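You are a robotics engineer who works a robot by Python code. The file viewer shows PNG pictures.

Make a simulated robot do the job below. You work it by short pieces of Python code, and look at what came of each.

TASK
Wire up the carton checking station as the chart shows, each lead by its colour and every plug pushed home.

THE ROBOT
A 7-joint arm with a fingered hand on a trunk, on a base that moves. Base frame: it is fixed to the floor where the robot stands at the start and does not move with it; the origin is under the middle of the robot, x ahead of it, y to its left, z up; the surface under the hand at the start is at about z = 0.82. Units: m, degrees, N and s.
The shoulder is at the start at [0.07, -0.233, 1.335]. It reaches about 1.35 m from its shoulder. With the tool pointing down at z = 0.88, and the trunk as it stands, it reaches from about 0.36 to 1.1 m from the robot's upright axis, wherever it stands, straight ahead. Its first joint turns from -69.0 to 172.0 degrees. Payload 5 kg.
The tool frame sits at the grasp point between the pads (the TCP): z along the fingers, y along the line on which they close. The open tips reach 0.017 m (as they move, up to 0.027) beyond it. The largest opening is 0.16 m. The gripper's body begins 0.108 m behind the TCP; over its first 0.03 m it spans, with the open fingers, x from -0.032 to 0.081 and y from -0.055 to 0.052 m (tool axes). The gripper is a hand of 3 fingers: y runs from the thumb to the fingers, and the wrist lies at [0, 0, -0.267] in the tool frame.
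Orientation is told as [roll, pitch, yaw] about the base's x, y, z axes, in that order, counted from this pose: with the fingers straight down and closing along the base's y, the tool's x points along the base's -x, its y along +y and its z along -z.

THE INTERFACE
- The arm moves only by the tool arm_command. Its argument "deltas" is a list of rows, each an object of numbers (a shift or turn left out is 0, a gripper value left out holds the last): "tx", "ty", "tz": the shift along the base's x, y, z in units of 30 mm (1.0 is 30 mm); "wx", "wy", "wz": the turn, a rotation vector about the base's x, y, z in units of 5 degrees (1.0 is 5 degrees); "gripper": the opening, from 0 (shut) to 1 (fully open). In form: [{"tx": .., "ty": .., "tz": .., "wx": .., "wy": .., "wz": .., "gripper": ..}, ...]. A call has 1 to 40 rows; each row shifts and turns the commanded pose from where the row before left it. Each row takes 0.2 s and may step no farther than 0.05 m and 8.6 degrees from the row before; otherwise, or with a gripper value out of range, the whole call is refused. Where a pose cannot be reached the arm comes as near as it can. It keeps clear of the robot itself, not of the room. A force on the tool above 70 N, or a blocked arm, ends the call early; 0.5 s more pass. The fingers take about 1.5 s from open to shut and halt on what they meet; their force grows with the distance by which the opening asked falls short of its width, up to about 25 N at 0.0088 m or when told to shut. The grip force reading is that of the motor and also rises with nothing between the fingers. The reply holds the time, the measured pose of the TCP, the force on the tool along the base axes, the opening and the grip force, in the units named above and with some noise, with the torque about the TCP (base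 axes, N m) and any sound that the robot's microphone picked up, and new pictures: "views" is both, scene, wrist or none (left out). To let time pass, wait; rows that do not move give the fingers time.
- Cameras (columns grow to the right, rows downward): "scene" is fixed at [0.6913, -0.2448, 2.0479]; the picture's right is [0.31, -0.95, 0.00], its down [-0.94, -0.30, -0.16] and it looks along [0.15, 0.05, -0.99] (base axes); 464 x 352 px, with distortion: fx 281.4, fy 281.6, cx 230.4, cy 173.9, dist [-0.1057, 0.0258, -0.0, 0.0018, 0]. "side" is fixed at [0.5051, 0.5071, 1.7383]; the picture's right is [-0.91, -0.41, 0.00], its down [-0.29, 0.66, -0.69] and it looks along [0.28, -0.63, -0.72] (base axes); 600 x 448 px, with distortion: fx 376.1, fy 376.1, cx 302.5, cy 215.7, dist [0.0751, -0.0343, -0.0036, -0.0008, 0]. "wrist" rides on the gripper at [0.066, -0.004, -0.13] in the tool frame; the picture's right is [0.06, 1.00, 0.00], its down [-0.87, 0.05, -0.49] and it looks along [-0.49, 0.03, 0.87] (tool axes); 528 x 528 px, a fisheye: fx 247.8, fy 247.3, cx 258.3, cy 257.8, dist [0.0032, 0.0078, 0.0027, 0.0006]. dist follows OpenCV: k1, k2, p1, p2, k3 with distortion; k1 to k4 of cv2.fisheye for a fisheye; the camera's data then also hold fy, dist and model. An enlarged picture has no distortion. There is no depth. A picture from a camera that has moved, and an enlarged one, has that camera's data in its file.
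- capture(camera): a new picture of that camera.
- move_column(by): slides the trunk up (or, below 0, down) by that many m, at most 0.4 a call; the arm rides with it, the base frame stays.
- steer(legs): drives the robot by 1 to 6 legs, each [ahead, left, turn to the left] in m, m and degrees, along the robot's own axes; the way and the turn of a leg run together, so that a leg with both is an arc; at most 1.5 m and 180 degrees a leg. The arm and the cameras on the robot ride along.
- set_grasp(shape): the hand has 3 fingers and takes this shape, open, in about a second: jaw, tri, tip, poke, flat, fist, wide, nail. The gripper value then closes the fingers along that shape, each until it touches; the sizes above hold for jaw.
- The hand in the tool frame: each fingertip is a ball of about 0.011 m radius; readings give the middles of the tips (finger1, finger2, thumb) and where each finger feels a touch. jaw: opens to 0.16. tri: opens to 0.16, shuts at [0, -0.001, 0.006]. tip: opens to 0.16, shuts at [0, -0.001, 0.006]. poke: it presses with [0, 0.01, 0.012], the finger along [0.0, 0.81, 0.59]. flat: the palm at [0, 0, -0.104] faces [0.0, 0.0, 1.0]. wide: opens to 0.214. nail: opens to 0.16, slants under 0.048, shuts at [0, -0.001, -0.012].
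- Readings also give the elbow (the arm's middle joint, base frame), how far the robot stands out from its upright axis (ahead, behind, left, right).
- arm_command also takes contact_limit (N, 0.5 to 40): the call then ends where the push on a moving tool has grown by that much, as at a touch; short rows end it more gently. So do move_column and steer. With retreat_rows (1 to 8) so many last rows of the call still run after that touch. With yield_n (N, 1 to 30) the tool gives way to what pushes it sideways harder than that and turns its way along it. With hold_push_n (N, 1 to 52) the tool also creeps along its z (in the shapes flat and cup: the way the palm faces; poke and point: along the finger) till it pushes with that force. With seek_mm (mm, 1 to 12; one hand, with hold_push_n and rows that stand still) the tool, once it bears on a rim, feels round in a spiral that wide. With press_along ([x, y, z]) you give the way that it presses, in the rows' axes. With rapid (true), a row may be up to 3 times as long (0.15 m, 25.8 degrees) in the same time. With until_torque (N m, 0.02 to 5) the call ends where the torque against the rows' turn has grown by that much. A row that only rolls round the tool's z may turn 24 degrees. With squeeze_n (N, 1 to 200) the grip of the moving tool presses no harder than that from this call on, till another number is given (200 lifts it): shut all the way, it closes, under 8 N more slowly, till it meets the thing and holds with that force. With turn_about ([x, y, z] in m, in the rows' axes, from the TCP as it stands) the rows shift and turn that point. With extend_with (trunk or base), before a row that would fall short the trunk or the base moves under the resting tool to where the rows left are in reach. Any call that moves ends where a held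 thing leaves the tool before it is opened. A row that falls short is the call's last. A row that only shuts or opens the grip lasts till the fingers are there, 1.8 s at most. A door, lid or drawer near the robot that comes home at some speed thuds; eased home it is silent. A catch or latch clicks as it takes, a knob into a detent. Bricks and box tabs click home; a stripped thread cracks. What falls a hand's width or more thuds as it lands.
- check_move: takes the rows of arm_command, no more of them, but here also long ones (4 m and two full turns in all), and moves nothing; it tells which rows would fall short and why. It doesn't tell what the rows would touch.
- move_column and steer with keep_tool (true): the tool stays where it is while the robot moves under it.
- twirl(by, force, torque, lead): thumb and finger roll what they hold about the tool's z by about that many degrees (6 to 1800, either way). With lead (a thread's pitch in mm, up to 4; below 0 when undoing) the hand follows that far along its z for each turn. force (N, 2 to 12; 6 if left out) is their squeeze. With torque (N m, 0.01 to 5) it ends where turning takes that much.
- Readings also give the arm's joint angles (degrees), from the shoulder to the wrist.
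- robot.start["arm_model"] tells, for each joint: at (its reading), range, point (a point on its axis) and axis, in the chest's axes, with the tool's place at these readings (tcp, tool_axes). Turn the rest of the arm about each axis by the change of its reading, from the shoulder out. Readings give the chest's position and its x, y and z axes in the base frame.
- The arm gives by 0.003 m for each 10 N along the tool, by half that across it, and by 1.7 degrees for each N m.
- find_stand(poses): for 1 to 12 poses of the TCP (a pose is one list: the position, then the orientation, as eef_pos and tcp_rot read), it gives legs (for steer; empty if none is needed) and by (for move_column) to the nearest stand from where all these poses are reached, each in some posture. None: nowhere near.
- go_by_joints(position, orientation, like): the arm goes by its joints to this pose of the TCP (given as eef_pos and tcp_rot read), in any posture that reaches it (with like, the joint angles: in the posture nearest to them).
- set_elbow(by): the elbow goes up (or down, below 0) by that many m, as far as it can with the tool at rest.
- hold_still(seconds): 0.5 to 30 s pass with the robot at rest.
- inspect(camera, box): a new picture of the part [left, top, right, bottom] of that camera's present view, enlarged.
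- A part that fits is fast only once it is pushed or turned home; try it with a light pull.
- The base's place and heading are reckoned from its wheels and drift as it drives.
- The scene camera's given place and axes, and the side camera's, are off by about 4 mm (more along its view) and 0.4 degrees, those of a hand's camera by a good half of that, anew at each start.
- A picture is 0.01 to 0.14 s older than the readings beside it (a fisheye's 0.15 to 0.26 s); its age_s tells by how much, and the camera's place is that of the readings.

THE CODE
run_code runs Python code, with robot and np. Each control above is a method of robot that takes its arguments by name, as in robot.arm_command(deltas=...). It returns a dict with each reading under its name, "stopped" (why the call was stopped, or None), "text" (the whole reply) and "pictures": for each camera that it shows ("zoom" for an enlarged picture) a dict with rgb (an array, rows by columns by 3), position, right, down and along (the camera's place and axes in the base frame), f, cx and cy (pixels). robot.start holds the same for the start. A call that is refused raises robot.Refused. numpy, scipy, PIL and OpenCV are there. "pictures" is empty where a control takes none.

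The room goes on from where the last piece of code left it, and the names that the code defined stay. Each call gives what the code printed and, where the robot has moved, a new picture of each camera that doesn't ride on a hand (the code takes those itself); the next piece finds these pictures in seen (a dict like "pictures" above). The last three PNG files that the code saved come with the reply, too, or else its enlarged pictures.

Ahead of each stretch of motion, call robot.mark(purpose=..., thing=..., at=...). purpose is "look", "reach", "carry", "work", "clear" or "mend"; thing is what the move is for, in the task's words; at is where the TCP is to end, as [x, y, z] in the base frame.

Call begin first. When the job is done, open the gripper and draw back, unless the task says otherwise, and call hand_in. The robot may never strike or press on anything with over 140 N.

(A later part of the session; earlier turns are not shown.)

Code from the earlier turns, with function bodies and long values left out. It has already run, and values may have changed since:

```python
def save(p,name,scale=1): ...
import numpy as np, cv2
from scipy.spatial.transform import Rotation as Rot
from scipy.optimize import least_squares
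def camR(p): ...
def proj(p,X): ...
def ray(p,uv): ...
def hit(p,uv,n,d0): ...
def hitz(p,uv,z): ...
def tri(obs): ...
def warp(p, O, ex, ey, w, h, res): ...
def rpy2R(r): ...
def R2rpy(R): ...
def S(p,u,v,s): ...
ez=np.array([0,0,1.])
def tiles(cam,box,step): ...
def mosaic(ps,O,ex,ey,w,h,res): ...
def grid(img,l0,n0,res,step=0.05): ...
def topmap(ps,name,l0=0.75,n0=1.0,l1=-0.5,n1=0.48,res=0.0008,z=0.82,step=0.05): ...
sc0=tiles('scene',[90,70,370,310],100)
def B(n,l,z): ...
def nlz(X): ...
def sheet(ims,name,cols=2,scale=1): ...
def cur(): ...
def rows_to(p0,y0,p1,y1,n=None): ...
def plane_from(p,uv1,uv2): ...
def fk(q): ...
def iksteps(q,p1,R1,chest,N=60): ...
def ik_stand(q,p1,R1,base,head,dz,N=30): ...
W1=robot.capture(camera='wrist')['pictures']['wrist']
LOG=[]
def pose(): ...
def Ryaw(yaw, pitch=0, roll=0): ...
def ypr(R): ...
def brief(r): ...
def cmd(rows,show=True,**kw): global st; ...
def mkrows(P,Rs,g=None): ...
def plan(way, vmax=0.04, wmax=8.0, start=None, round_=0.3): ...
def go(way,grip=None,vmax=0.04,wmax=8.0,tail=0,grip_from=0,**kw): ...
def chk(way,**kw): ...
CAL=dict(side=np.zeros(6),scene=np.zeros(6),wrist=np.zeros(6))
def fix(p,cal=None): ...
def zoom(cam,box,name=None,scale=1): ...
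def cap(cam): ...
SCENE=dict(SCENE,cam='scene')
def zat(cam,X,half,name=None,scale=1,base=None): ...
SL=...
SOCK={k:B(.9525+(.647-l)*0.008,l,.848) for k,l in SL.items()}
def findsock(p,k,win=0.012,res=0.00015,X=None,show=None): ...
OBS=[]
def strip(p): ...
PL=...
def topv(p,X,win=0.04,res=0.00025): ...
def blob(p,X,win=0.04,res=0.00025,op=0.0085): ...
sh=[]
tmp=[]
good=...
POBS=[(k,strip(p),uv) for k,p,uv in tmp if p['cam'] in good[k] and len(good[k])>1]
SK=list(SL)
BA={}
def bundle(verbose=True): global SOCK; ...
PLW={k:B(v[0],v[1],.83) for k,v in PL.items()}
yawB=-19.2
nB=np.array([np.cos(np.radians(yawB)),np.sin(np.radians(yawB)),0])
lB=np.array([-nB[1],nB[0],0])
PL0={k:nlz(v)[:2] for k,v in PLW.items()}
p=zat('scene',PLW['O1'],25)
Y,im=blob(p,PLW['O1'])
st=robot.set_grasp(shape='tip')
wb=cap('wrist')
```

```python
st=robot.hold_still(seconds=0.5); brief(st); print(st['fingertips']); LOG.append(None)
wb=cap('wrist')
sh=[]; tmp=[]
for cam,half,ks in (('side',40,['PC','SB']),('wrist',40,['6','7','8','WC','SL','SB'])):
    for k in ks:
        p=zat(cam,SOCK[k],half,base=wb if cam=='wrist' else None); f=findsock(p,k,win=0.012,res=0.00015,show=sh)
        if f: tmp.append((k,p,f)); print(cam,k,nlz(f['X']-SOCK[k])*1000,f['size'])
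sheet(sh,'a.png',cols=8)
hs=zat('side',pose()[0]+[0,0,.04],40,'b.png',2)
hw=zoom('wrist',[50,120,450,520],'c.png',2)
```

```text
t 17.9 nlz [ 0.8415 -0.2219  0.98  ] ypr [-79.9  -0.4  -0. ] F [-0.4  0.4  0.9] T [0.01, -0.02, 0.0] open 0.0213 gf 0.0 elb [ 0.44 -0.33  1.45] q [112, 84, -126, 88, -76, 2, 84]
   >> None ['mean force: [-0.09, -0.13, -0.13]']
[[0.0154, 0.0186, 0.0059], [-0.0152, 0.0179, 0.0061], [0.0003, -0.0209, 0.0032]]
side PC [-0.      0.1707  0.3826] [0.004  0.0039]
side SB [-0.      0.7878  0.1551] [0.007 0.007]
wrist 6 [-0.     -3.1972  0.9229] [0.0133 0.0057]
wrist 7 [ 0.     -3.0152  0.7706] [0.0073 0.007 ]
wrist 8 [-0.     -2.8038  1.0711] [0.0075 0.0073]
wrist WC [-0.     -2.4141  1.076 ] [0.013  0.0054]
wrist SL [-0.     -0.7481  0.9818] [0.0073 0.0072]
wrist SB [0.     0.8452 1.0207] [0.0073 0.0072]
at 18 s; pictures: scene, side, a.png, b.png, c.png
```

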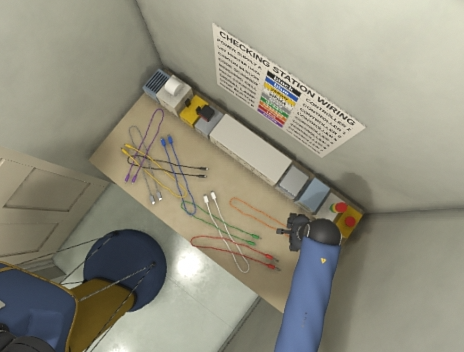

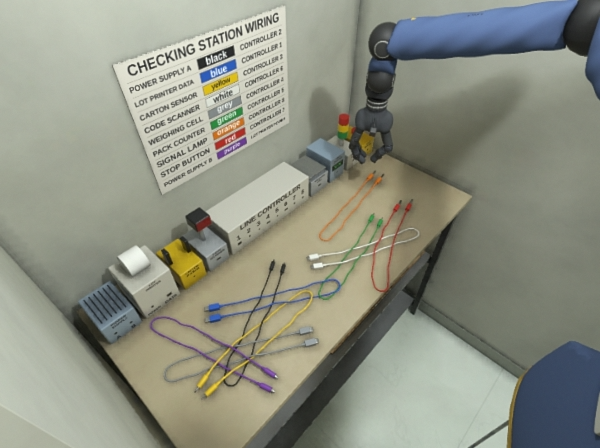

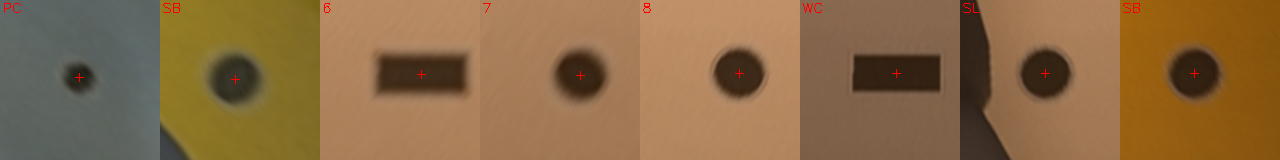

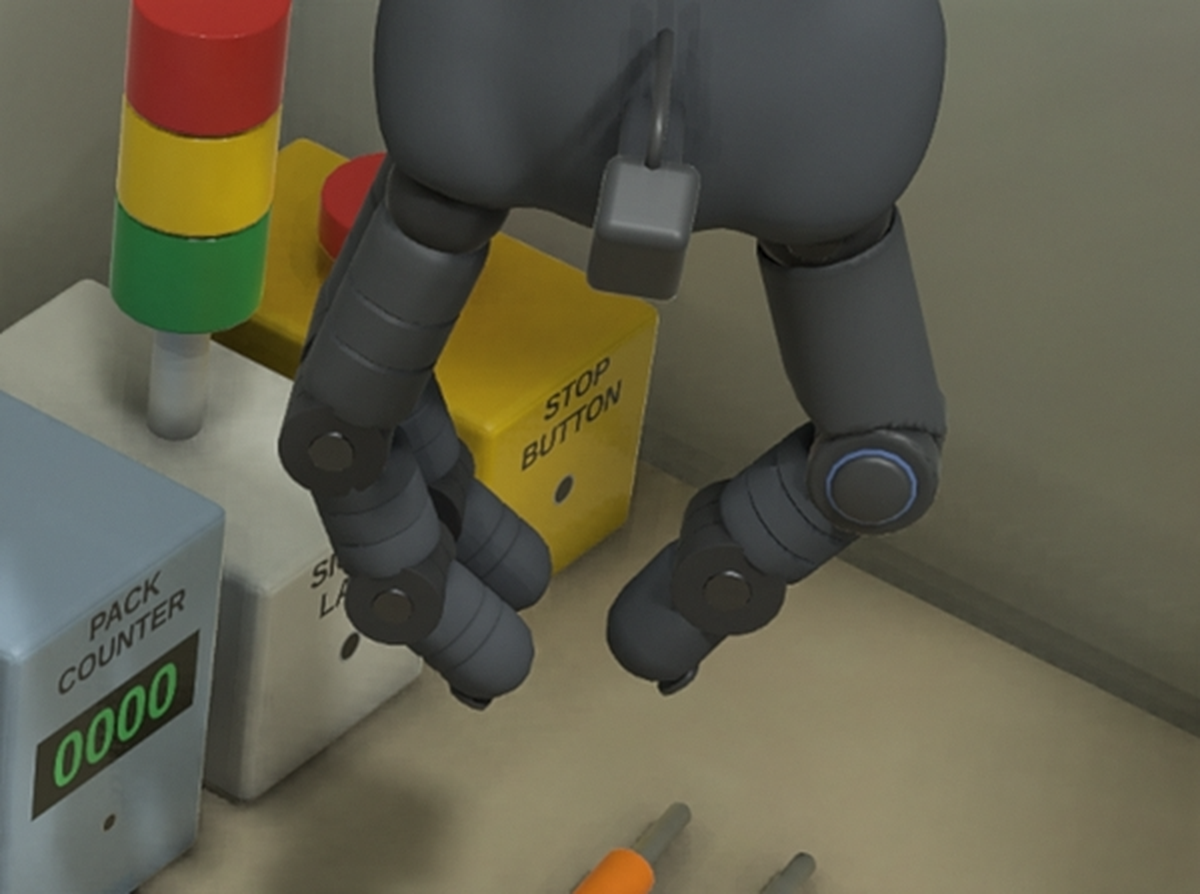

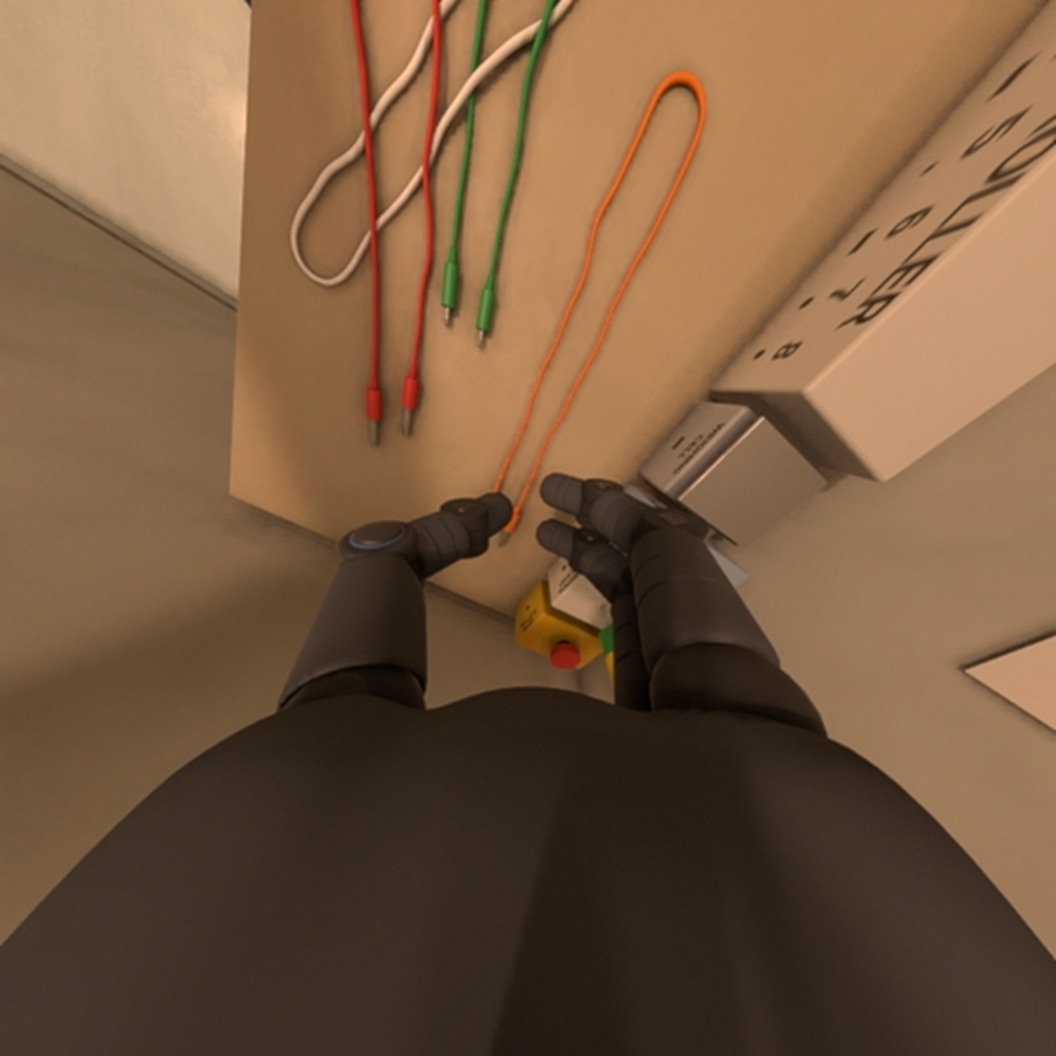

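```python
for k,p,f in tmp: OBS.append((k,strip(p),f['uv']))
bundle()
pT,RT=pose()
def totool(X): return (np.asarray(X)-pT)@RT
def hitx(p,uv,x): return totool(hit(fix(p),uv,RT[:,0],RT[:,0]@pT+x))
for nm,uv,x in [('f1 tip',(489,655),.015),('f2 tip',(507,568),-.015),('th tip',(653,635),0),('f1 DIP',(393,606),.0265),('f1 PIP',(332,452),.0275),('th DIP',(728,592),.012),('th PIP',(870,484),.016),('f1 nail',(478,706),.015),('th nail',(668,691),0)]:
    print(nm,hitx(*S(hs,*uv,2),x)*1000)
d=np.linalg.norm(pT-fix(hs)['position']); print('mm/px',d/hs['f']/2*1000)
```

```text
side [-6.8194 -0.1374  6.0336 -1.3002 -0.4885 -3.4315] +- [3.8905 3.5323 3.1093 2.5816 2.9162 3.1118]
scene [ 1.0331 -0.5902 -3.5296 -0.9853 -4.1895 -5.8083] +- [4.3853 4.6671 3.6976 3.7744 3.5852 3.0291]
wrist [ 0.2775  1.0082  0.9866 -0.06   -1.5389 -1.586 ] +- [1.4063 1.6444 2.6872 1.6654 2.0917 2.6213]
plane [0.9604 0.0018 0.8512 0.8274] +- [0.0023 0.003  0.0033 0.0034]
{'A': np.float64(0.6361), 'B': np.float64(0.5962), 'PP': np.float64(0.5362), 'PD': np.float64(0.4863), 'CS': np.float64(0.4066), 'SC': np.float64(0.3217), '1': np.float64(0.2419), '2': np.float64(0.202), '3': np.float64(0.162), '4': np.float64(0.1221), '5': np.float64(0.0822), '6': np.float64(0.0423), '7': np.float64(0.0024), '8': np.float64(-0.0376), 'WC': np.float64(-0.1255), 'PC': np.float64(-0.2223), 'SL': np.float64(-0.317), 'SB': np.float64(-0.4066)}
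rms 0.3085069935872655 []
pose noise [0.1537 0.2184 0.4398 1.3724 1.5813 0.5822]
f1 tip [15.     14.7577  6.6603]
f2 tip [-15.      14.8991   5.5731]
th tip [  0.     -18.8921   6.4758]
f1 DIP [ 26.5     35.7582 -11.415 ]
f1 PIP [ 27.5     52.1852 -49.333 ]
th DIP [ 12.     -33.0649 -16.6683]
th PIP [ 16.     -57.6915 -51.8747]
f1 nail [15.     15.5825 20.8083]
th nail [  0.     -24.0657  20.8932]
mm/px 0.2224433722608075
at 18 s; pictures: none, as the robot has not moved
```

```python
W1=dict(W1,cam='wrist'); p_,R_=np.array([0.6811,0.142,1.1468]),rpy2R([.2,0,-.1])
def hx(p,uv,x,pT,RT): return (hit(fix(p),uv,RT[:,0],RT[:,0]@pT+x)-pT)@RT
for nm,uv,x in [('f1 tip',(787,457),.015),('f1 DIP',(827,464),.0265),('f1 PIP',(871,533),.0275),('th tip',(247,465),0),('th DIP',(209,474),.012),('th PIP',(187,537),.016)]:
    print(nm,hx(*S(W1,*uv,2),x,p_,R_)*1000)
print('now')
hw=zat('wrist',pT+[0,0,.01],90,'c.png',2)
```

```text
f1 tip [15.     85.6862  5.08  ]
f1 DIP [ 26.5     76.2206 -28.4441]
f1 PIP [ 27.5     62.999  -65.2489]
th tip [  0.     -92.7708   8.7192]
th DIP [ 12.     -85.4357 -23.8042]
th PIP [ 16.     -67.2632 -60.5097]
now
at 18 s; pictures: c.png
```

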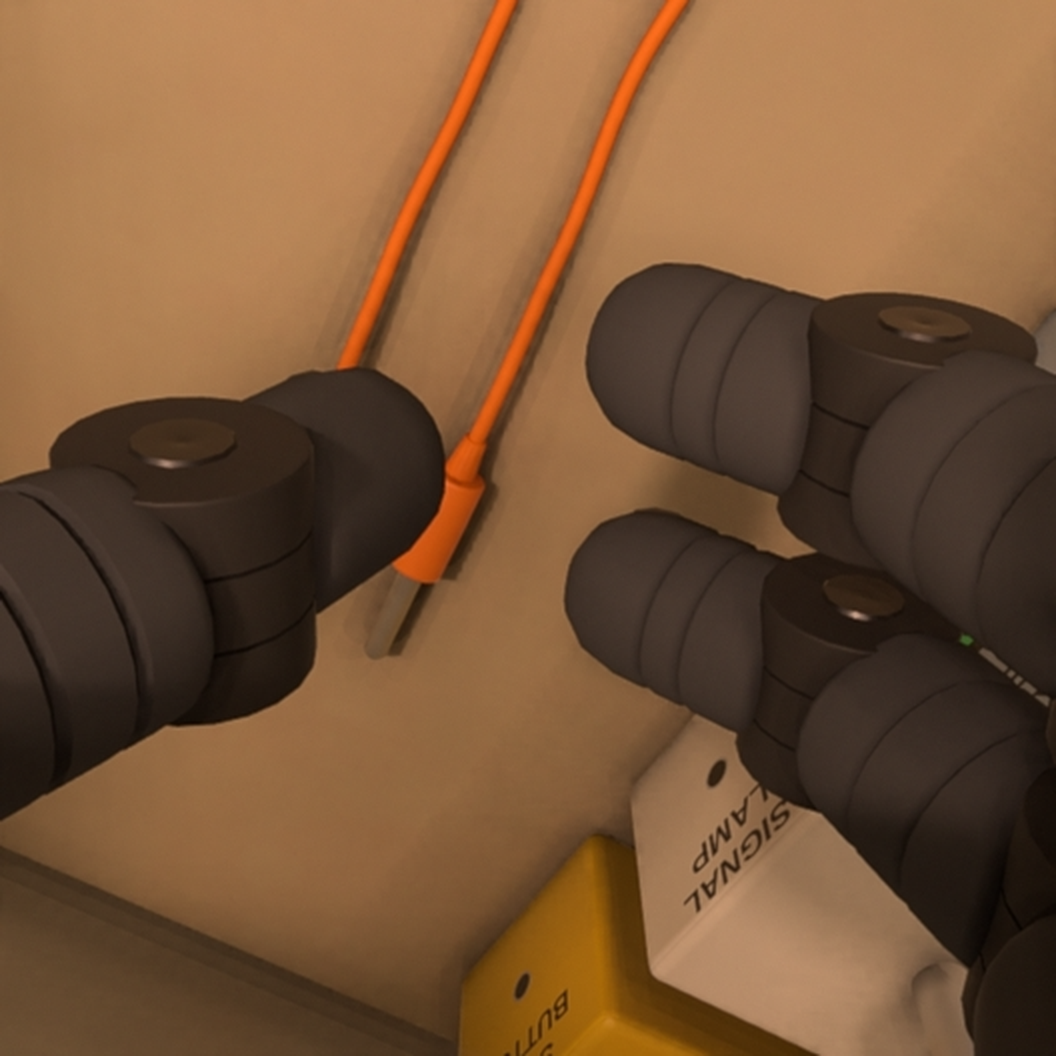

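```python
ZT=BA['z0']-0.030
def dirv(yaw,pitch=0):
    y,p=np.radians([yaw,pitch]); return np.array([np.cos(y)*np.cos(p),np.sin(y)*np.cos(p),np.sin(p)])
def plugview(p,X,yaw,res=0.0002,a0=-0.04,a1=0.05,hb=0.02):
    d=dirv(yaw); b=np.cross(ez,d)
    im=warp(fix(p),X+a0*d+hb*b,d,-b,int(round((a1-a0)/res)),int(round(2*hb/res)),res).copy()
    for a in np.arange(a0,a1,.005):
        x=int(round((a-a0)/res)); cv2.line(im,(x,0),(x,10 if round(a*1000)%10==0 else 5),(0,255,255),1)
        if round(a*1000)%10==0: cv2.putText(im,str(round(a*1000)),(x-8,22),0,.35,(0,255,255))
    for bb in np.arange(-hb,hb,.005):
        y=int(round((hb-bb)/res)); cv2.line(im,(0,y),(12 if abs(bb)<1e-6 else 5,y),(0,255,255),1)
    return im
YAW0={'O1':-100,'O2':-101,'R1':-97,'R2':-94,'N1':-94,'N2':-94,'W1':40,'W2':38,'K1':-78,'K2':-78,'B1':38,'B2':38,'G1':-144,'G2':-142,'P1':172,'P2':176,'Y1':82,'Y2':71}
sh=[]
for k,cam,z in [('O1','scene',.007),('R1','wrist',.007),('R2','wrist',.007),('N1','wrist',.006),('W1','scene',.0045),('K1','scene',.006),('B1','scene',.0065),('G1','scene',.0045),('P1','scene',.006),('Y1','scene',.006),('Y1','side',.006),('B1','side',.0065)]:
    X=PLW[k].copy(); X[2]=ZT+z
    p=zat(cam,X,{'scene':22,'side':30,'wrist':50}[cam]); im=plugview(p,X,YAW0[k]); cv2.putText(im,k+cam,(5,190),0,.5,(0,255,255)); sh.append(im)
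sheet(sh,'a.png',cols=3,scale=1.3)
```

```text
at 18 s; pictures: a.png
```

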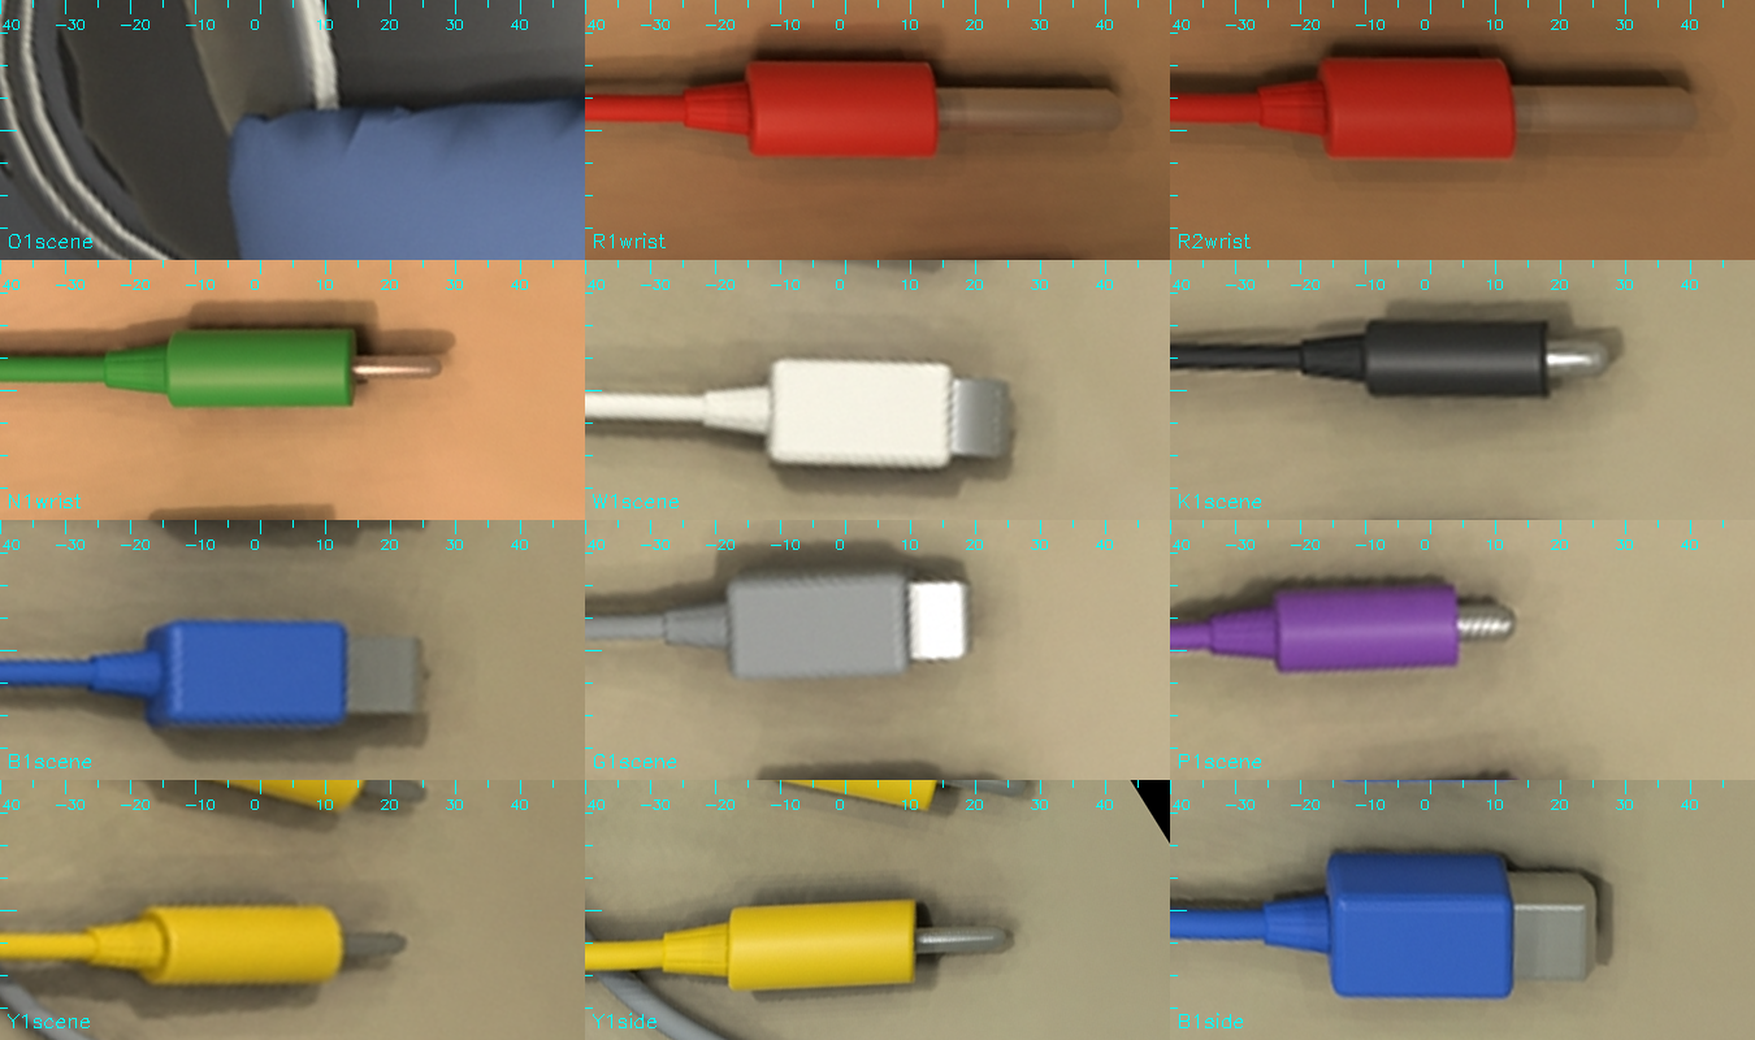

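```python
lib3=r'''
from scipy.optimize import minimize
from scipy.ndimage import gaussian_filter
TY={'O':dict(w=.014,h=.014,pw=.00635,ph=.00635,pl=.028,rnd=1),'N':dict(w=.011,h=.011,pw=.0035,ph=.0035,pl=.014,rnd=1),'K':dict(w=.011,h=.011,pw=.0055,ph=.0055,pl=.0095,rnd=1),
    'W':dict(w=.016,h=.009,pw=.012,ph=.0045,pl=.010,rnd=0),'B':dict(w=.016,h=.0125,pw=.012,ph=.0085,pl=.012,rnd=0)}
TY['R']=TY['O'];TY['Y']=TY['N'];TY['P']=dict(TY['K']);TY['G']=TY['W']
def ring(a,w,h,rnd):
    if rnd:
        t=np.linspace(0,2*np.pi,24,endpoint=False); return np.c_[np.full(24,a),w/2*np.cos(t),h/2*np.sin(t)]
    c=min(.0007,h/6)
    return np.array([[a,sx*(w/2-u),sy*(h/2-v)] for sx in(-1,1) for sy in(-1,1) for u,v in((0,c),(c,0))])
def parts(k):
    t=TY[k[0]]; w,h,r=t['w'],t['h'],t['rnd']
    body=np.vstack([ring(0,w-.001,h-.001,r),ring(-.0005,w,h,r),ring(-.0275,w,h,r),ring(-.028,w-.001,h-.001,r)])
    boot=np.vstack([ring(-.028,.0076,.0076,1),ring(-.038,.005,.005,1)])
    pin=np.vstack([ring(0,t['pw'],t['ph'],r),ring(t['pl']-.002,t['pw'],t['ph'],r),ring(t['pl'],t['pw']-.002,t['ph']-.002,r)])
    return [body,boot,pin]
def PR(yaw,pitch=0,roll=0): return Rot.from_euler('ZYX',[yaw,-pitch,roll],degrees=True).as_matrix()   # pitch>0: pin up
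def hulls(q,k,F,R): return [cv2.convexHull(proj(q,F+P@R.T).astype(np.float32))[:,0] for P in parts(k)]
def sil(hs,shape,off=(0,0),sc=1):
    m=np.zeros(shape,np.uint8)
    for h in hs: cv2.fillConvexPoly(m,np.round(((h-off+.5)*sc-.5)*16).astype(np.int32),1,cv2.LINE_8,4)
    return m
def overlay(p,k,F,R,size=440,span=None,extra=None,centre=None,draw=True):
    q=fix(p); hs=hulls(q,k,F,R); A=np.vstack(hs); c=(A.min(0)+A.max(0))/2 if centre is None else proj(q,centre)
    dist=np.linalg.norm(F-q['position']); half=(span or 0.085)/2/dist*p['f']; s=size/2/half
    M=np.array([[s,0,size/2-s*c[0]],[0,s,size/2-s*c[1]]]); im=cv2.warpAffine(p['rgb'],M,(size,size),flags=cv2.INTER_CUBIC)
    if draw:
        for h in hs:
            pts=(h@M[:,:2].T+M[:,2]); pts=np.vstack([pts,pts[:1]]); L=np.r_[0,np.cumsum(np.linalg.norm(np.diff(pts,axis=0),axis=1))]
            for u in np.arange(0,L[-1],6): cv2.circle(im,(int(round(np.interp(u,L,pts[:,0])*16)),int(round(np.interp(u,L,pts[:,1])*16))),10,(0,255,255),-1,cv2.LINE_AA,4)
    for X in ([] if extra is None else extra):
        cv2.drawMarker(im,tuple(int(round(v)) for v in proj(q,X)@M[:,:2].T+M[:,2]),(255,0,255),markerSize=9)
    overlay.M=M
    return im
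def posterior(p,k,F,R,grow=0.008):
    q=fix(p); hs=hulls(q,k,F,R); dist=np.linalg.norm(F-q['position']); ppm=p['f']/dist
    lab=cv2.cvtColor(cv2.GaussianBlur(p['rgb'],(0,0),0.7),cv2.COLOR_RGB2LAB).astype(int)
    idx=(lab[...,0]//8,lab[...,1]//3,lab[...,2]//3); shp=p['rgb'].shape[:2]
    mb=sil(hs[:1],shp); D=cv2.distanceTransform(mb,cv2.DIST_L2,3); fg=D>0.0015*ppm
    cab=cv2.convexHull(proj(q,F+np.vstack([ring(-.038,.006,.006,1),ring(-.06,.012,.012,1)])@R.T).astype(np.float32))[:,0]
    Do=cv2.distanceTransform(1-sil(hs[:2]+[cab],shp),cv2.DIST_L2,3); bg=(Do>0.001*ppm)&(Do<grow*ppm)
    def H(m):
        h=np.zeros((33,87,87)); np.add.at(h,tuple(i[m] for i in idx),1); h=gaussian_filter(h,1.0); return h/max(h.sum(),1)
    hf,hb=H(fg),H(bg); a=hf[idx]; b=hb[idx]
    return (a-b-1e-7)/(a+b+1e-7)
def fit_table(ps,k,F,yaw,it=3,roll=0):
    x=np.array([F[0],F[1],np.radians(yaw)*.02]); z=F[2]
    for _ in range(it):
        data=[]
        for p in ps:
            F_=np.array([x[0],x[1],z]); R=PR(np.degrees(x[2]/.02),0,roll); q=fix(p); post=posterior(p,k,F_,R)
            A=np.vstack(hulls(q,k,F_,R)); ppm=p['f']/np.linalg.norm(F_-q['position']); m=.01*ppm
            lo=np.maximum(A.min(0)-m,0).astype(int); hi=np.minimum(A.max(0)+m,post.shape[::-1]).astype(int)
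            sc=max(1,int(round(6000/ppm))); pp=cv2.resize(post[lo[1]:hi[1],lo[0]:hi[0]],None,fx=sc,fy=sc)
            data.append((q,lo,sc,pp,(ppm*sc)**2))
        def cost(x):
            F_=np.array([x[0],x[1],z]); R=PR(np.degrees(x[2]/.02),0,roll)
            return -sum((sil(hulls(q,k,F_,R)[:2],pp.shape,lo,sc)*pp).sum()/a for q,lo,sc,pp,a in data)*1e6
        s=minimize(cost,x,method='Nelder-Mead',options=dict(initial_simplex=x+np.vstack([np.zeros(3),np.eye(3)*.002]),xatol=2e-5,fatol=.02)); x=s.x
    return np.array([x[0],x[1],z]),float(np.degrees(x[2]/.02))
'''
open('lib3.py','w').write(lib3); exec(lib3)
PP={}
k='O1'; F=PLW[k]+dirv(-100)*.014; F[2]=ZT+.007
sh=[]
for cam,half in (('side',30),('wrist',50)):
    p=zat(cam,F,half); f,y=fit_table([p],k,F,-100); print(cam,nlz(f),y); sh.append(overlay(p,k,f,PR(y)))
p=min(sc0,key=lambda p:np.linalg.norm(proj(fix(p),F)-[232,176])); f,y=fit_table([p],k,F,-100); print('scene',nlz(f),y); sh.append(overlay(p,k,f,PR(y)))
PP[k]=(f,y)
sheet(sh,'a.png',cols=3)
```

```text
side [ 0.8706 -0.3169  0.8282] -100.99580706933799
wrist [ 0.8716 -0.3184  0.8282] -101.20086973039953
scene [ 0.8715 -0.318   0.8282] -101.11469267320292
at 18 s; pictures: a.png
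```

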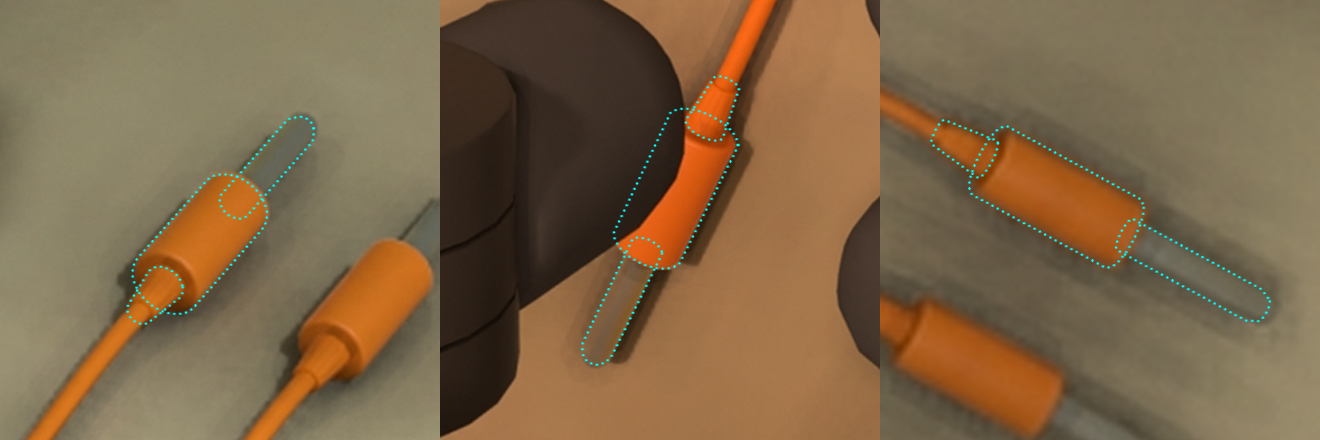

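```python
def grasp_pose(k,F,yaw,psi=13,aT=-0.023,db=0.0):
    t=TY[k[0]]; s,c=np.sin(np.radians(psi)),np.cos(np.radians(psi)); rb=.0107
    if t['rnd']: lat=np.sqrt((rb+t['w']/2)**2-(.011-t['h']/2)**2)
    else: lat=t['w']/2+np.sqrt(rb**2-max(0,.011-t['h']+.0007)**2)
    tot=(2*lat-.015*s)/c; yt=tot/2+.0012
    b0=yt*c-lat+db; a0=aT-yt*s
    d=dirv(yaw); X=F+a0*d+b0*np.cross(ez,d); X[2]=ZT+.017
    return X,yaw+psi,np.hypot(tot,.015)-.021
F2=PLW['O2']+dirv(-100)*.014; F2[2]=ZT+.007
p=min(sc0,key=lambda p:np.linalg.norm(proj(fix(p),F2)-[232,176])); PP['O2']=fit_table([p],'O2',F2,-101); print(nlz(PP['O2'][0]),PP['O2'][1],(PP['O2'][0]-PP['O1'][0])@PR(PP['O1'][1]))
G,gy,gw=grasp_pose('O1',*PP['O1']); print(nlz(G),gy,gw)
robot.mark(purpose='reach',thing='orange lead plug',at=G.tolist())
go([(G+[0,0,.06],(gy,0,0)),(G+[0,0,.025],(gy,0,0))],grip=0.0185,tail=2)
print(st['fingertips'])
def look_table(k,cams=('wrist','side'),name='a.png',extra=()):
    F,y=PP[k]; sh=[]; out={}
    for cam in cams:
        p=zat(cam,F-dirv(y)*.01,{'scene':22,'side':30,'wrist':80}[cam]); f,yy=fit_table([p],k,F,y); out[cam]=(f,yy,p)
        print(cam,nlz(f),round(yy,1),'d(a,b)',((f-F)@PR(y))[:2]*1000); sh.append(overlay(p,k,f,PR(yy),size=520,span=.11))
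    sheet(sh,name,cols=3); return out
o=look_table('O1')
```

```text
[ 0.838  -0.3229  0.8282] -101.07449218328145 [ 0.0002 -0.034   0.    ]
[ 0.8673 -0.2915  0.8382] -88.11469267320292 0.014276242830555955
t 19.5 nlz [ 0.8655 -0.2881  0.8622] ypr [-88.2   0.3  -0.1] F [ 0.5 -0.2  0.2] T [0.02, 0.02, -0.01] open 0.0199 gf 0.0 elb [ 0.48 -0.31  1.43] q [99, 78, -129, 74, -60, 10, 86]
   >> None ['mean force: [-0.04, -0.42, 0.13]', "joints allow a turn about the tool's z of: [90.0, -260.0]"]
[[0.0152, 0.0197, 0.0057], [-0.0145, 0.02, 0.006], [0.0001, -0.0212, 0.0036]]
wrist [ 0.872  -0.3199  0.8282] -100.9 d(a,b) [1.9336 0.1749]
side [ 0.8705 -0.3164  0.8282] -100.9 d(a,b) [-1.7417 -0.8171]
at 20 s; pictures: scene, side, a.png
```

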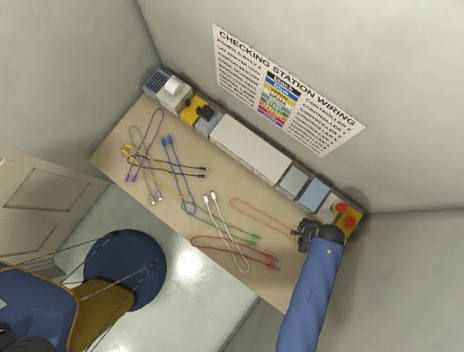

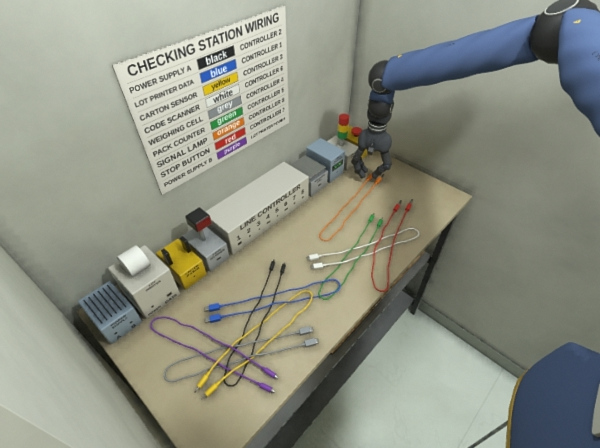

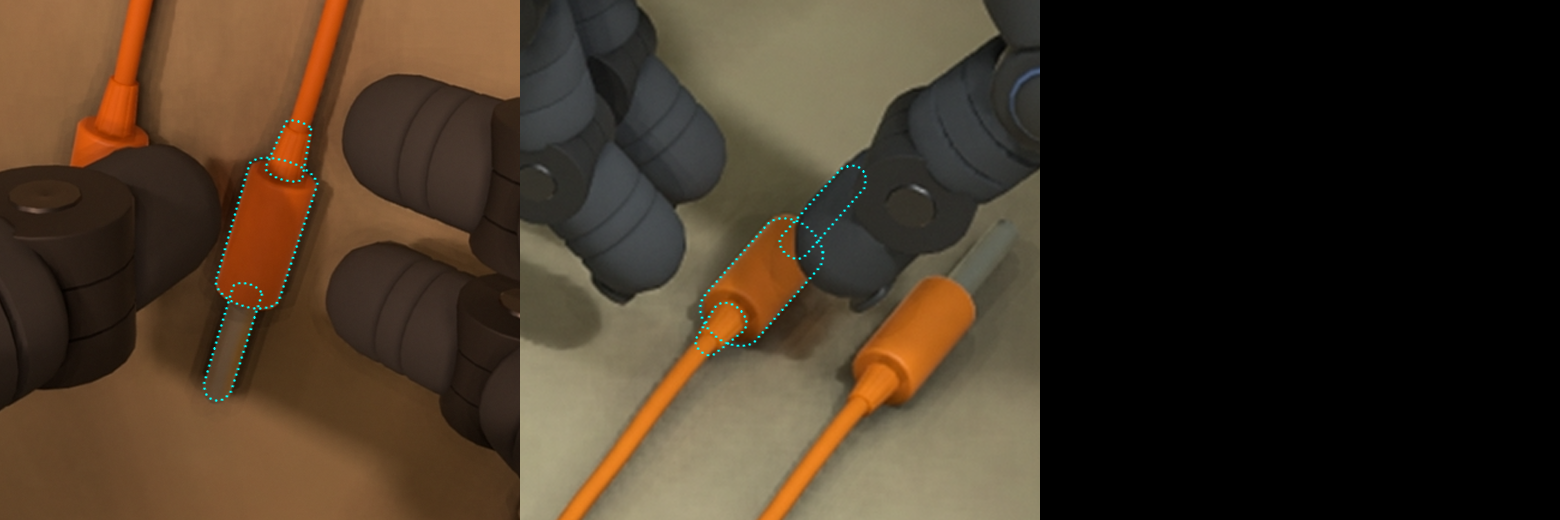

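```python
def still(t=0.5,show=True):
    global st
    st=robot.hold_still(seconds=t); LOG.append(None)
    if show: brief(st); print('   tips',st['fingertips'])
    return st
def tcp_from_cam(p):
    Rc=np.array([[0.06,1.0,0.0],[-0.87,0.05,-0.49],[-0.49,0.03,0.87]])
    return p
still(); still()
tot=np.array(robot.start['eef_pos'])+sum(np.array([r.get('tx',0),r.get('ty',0),r.get('tz',0)])*.03 for L in LOG if L for r in L[0])
print('summed command',nlz(tot))
print(robot.check_move(deltas=[{}])['text'])
pT,RT=pose(); print([ (pT+RT@np.array(t)).round(4) for t in st['fingertips']], pT, st['chest position'], st['robot x, y, heading'])
```

```text
t 20.0 nlz [ 0.8658 -0.288   0.862 ] ypr [-88.2   0.3   0. ] F [-0.6 -0.7 -0.2] T [0.0, 0.0, 0.01] open 0.0199 gf 0.0 elb [ 0.48 -0.31  1.43] q [99, 78, -129, 74, -60, 10, 86]
   >> None ['mean force: [-0.14, 0.0, 0.02]']
   tips [[0.0152, 0.0197, 0.0057], [-0.0145, 0.02, 0.006], [0.0001, -0.0212, 0.0036]]
t 20.5 nlz [ 0.8659 -0.288   0.8621] ypr [-88.2   0.3   0. ] F [ 0.2 -0.2 -0.2] T [0.03, 0.01, -0.01] open 0.0199 gf 0.0 elb [ 0.48 -0.31  1.43] q [99, 78, -129, 74, -60, 10, 86]
   >> None ['mean force: [-0.16, 0.03, -0.31]']
   tips [[0.0152, 0.0197, 0.0057], [-0.0145, 0.02, 0.006], [0.0001, -0.0212, 0.0036]]
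summed command [ 0.8663 -0.2917  0.8612]
every row is in reach
fingertips at the last pose, as now bent (base frame): [[0.741, -0.544, 0.856], [0.742, -0.574, 0.856], [0.701, -0.56, 0.858]]
[array([ 0.7422, -0.5409,  0.8565]), array([ 0.7434, -0.5705,  0.856 ]), array([ 0.7018, -0.5572,  0.8585])] [ 0.723  -0.5567  0.8621] [0.1463, 0.3229, 1.4309] [0.1437, 0.3353, -0.0]
at 21 s; pictures: scene, side
```

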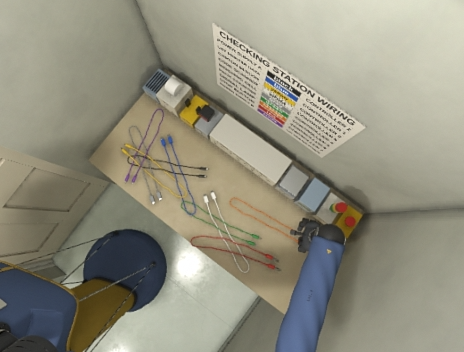

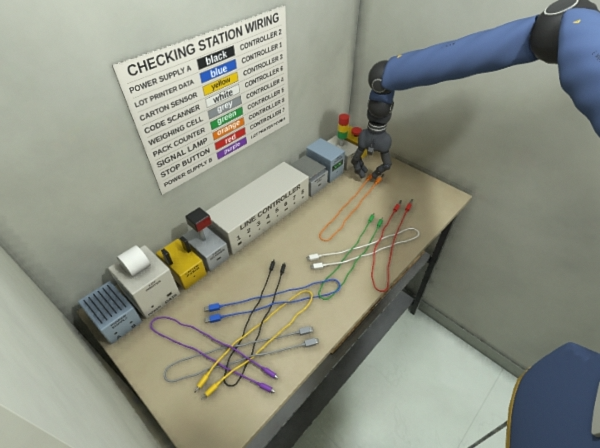

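```python
F,y=PP['O1']; PP['O1']=(F+dirv(y)*.0012,-101.0)
G,gy,gw=grasp_pose('O1',*PP['O1'])
bv=np.cross(ez,dirv(y))
go([(G+[0,0,.012]+bv*.0005,(gy,0,0))],vmax=.008,tail=2)
print('err',(pose()[0]-G)@PR(y)*1000)
o=look_table('O1')
```

```text
t 21.5 nlz [ 0.8681 -0.2947  0.85  ] ypr [-88.3  -0.1   0. ] F [ 0.1 -0.7  0.7] T [-0.03, -0.01, 0.0] open 0.0199 gf 0.0 elb [ 0.48 -0.3   1.42] q [93, 78, -124, 72, -60, 9, 85]
   >> None ['mean force: [0.48, 0.11, 0.1]', "joints allow a turn about the tool's z of: [90.0, -260.0]"]
err [ 2.1065  0.4452 11.8045]
wrist [ 0.8726 -0.319   0.8282] -100.8 d(a,b) [-0.0244  0.8636]
side [ 0.87   -0.317   0.8282] -101.9 d(a,b) [-2.3613 -1.364 ]
at 22 s; pictures: scene, side, a.png
```

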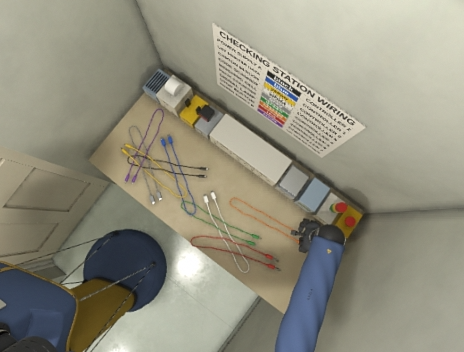

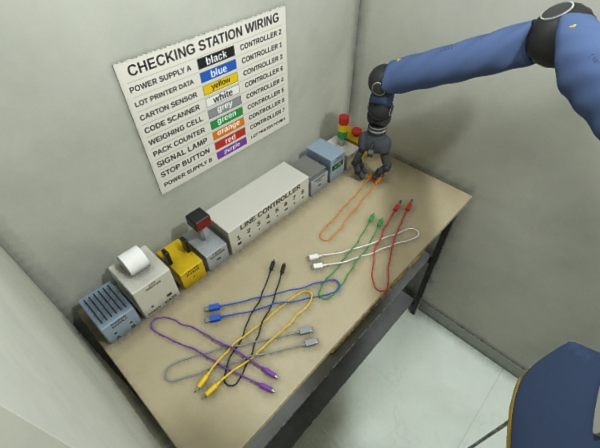

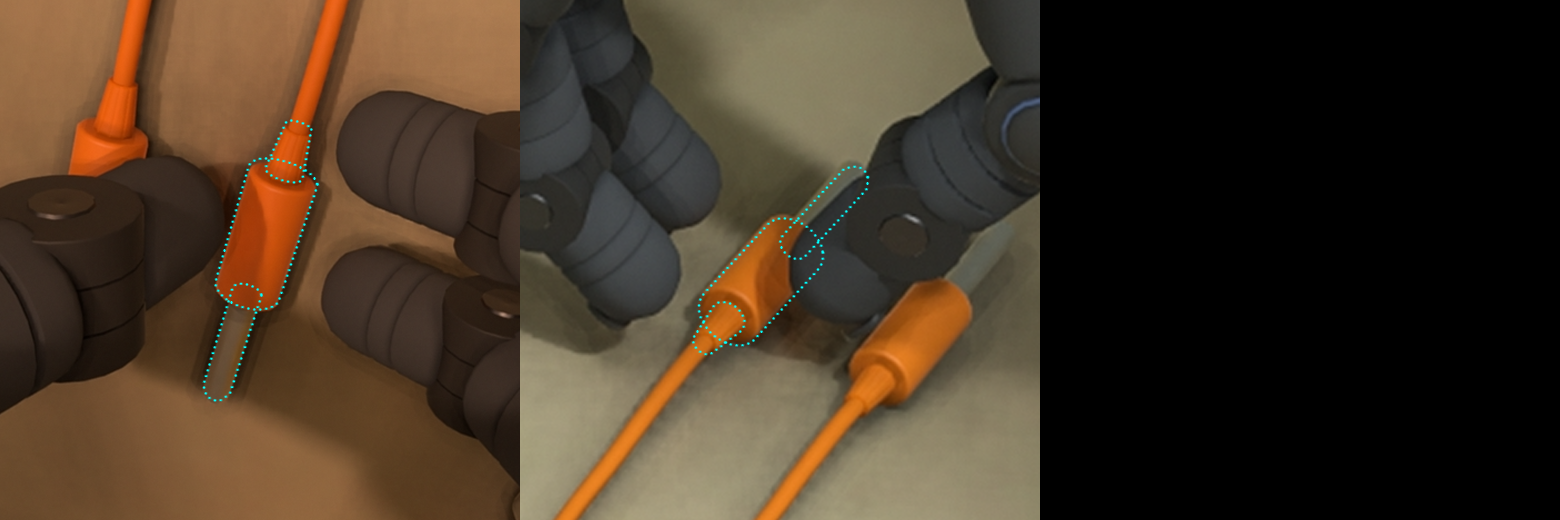

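```python
def step(d,n=1,grip=None,w=(0,0,0)):
    d=np.asarray(d,float)/n/.03; w=np.asarray(w,float)/n/5
    row=dict(tx=float(d[0]),ty=float(d[1]),tz=float(d[2]),wx=float(w[0]),wy=float(w[1]),wz=float(w[2]))
    if grip is not None: row['gripper']=float(grip/0.16)
    return [dict(row) for _ in range(n)]
cmd(step(-dirv(y)*.002+bv*.0008-ez*.006,2)+step(-ez*.012,8),contact_limit=3)
print('err',(pose()[0]-G)@PR(y)*1000, st['fingertips'])
o=look_table('O1')
```

```text
t 23.5 nlz [ 0.8692 -0.2946  0.8389] ypr [-88.3  -0.1   0. ] F [-0.  -0.2  0.8] T [0.02, 0.01, -0.02] open 0.0184 gf 0.0 elb [ 0.49 -0.3   1.42] q [92, 78, -124, 72, -59, 10, 85]
   >> stopped in row 7: the force on the tool changed by as much as was asked; the commanded pose now lies on the row's line, as far along as the tool got ['touch: [-, -, [0.0024, -0.0255, 0.018]]', "joints allow a turn about the tool's z of: [90.0, -260.0]", "stopped in row 7: the force on the tool changed by as much as was asked; the commanded pose now lies on the row's line, as far along as the tool got"]
err [2.1888 1.5824 0.7045] [[0.0152, 0.0197, 0.0057], [-0.0145, 0.02, 0.006], [-0.0005, -0.0213, 0.0051]]
wrist [ 0.8723 -0.3203  0.8282] -100.9 d(a,b) [1.2149 0.4694]
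side [ 0.871  -0.3168  0.8282] -100.0 d(a,b) [-2.4876 -0.3976]
at 23 s; pictures: scene, side, a.png
```

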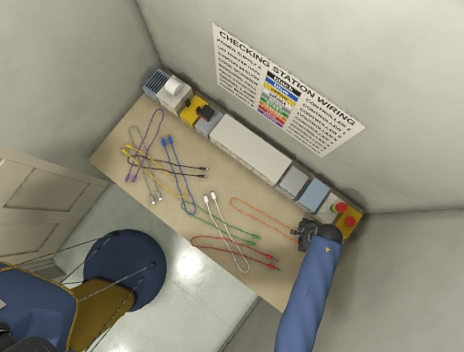

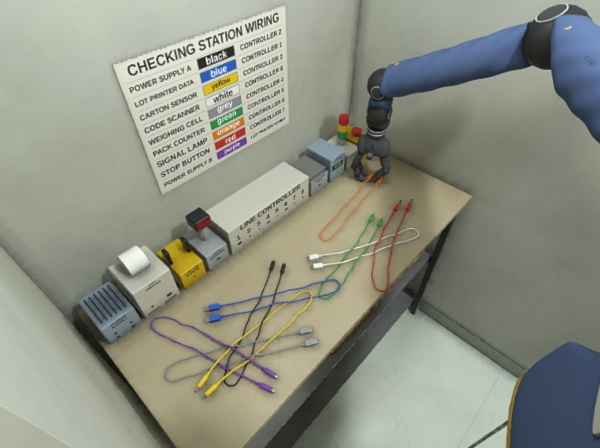

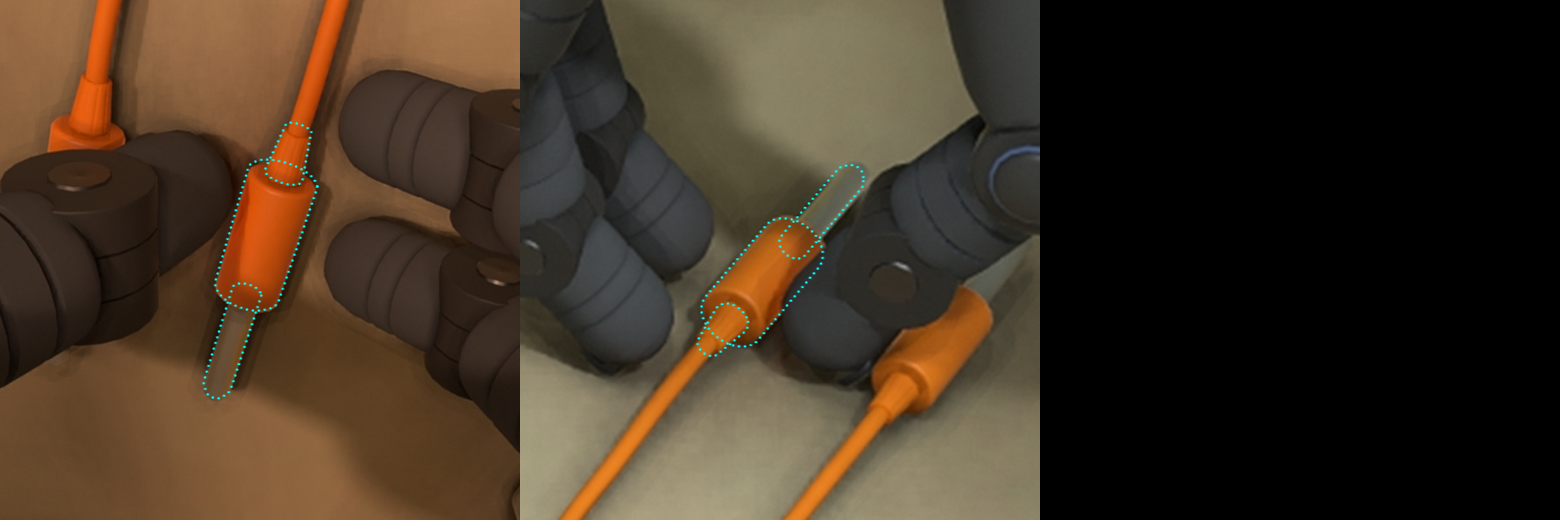

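```python
ZT=0.821
cmd(step(-bv*.002-dirv(y)*.001+ez*.0003,1)+[dict(gripper=0.0),{},{}],squeeze_n=12)
print('err',(pose()[0]-G)@PR(y)*1000, st['fingertips'])
o=look_table('O1')
```

```text
t 25.1 nlz [ 0.8652 -0.2936  0.8391] ypr [-88.3  -0.1   0. ] F [-1.  -0.5  0.8] T [0.01, 0.01, -0.02] open 0.0019 gf 4.3 elb [ 0.49 -0.3   1.42] q [92, 78, -124, 72, -59, 9, 85]
   >> None ['mean force: [0.39, -0.02, 1.21]', 'touch: [[0.0104, 0.001, 0.0108], [-0.0168, 0.0082, 0.011], [-0.0022, -0.0066, 0.0087]]', "joints allow a turn about the tool's z of: [90.0, -260.0]"]
err [ 0.6067 -2.2953  0.9045] [[0.0148, 0.0071, 0.0073], [-0.0148, 0.0155, 0.006], [0.0004, -0.0151, 0.0049]]
wrist [ 0.877  -0.3195  0.8282] -81.7 d(a,b) [1.0649 5.1931]
side [ 0.8763 -0.3161  0.8282] -80.8 d(a,b) [-2.4012  5.008 ]
at 25 s; pictures: scene, side, a.png
```

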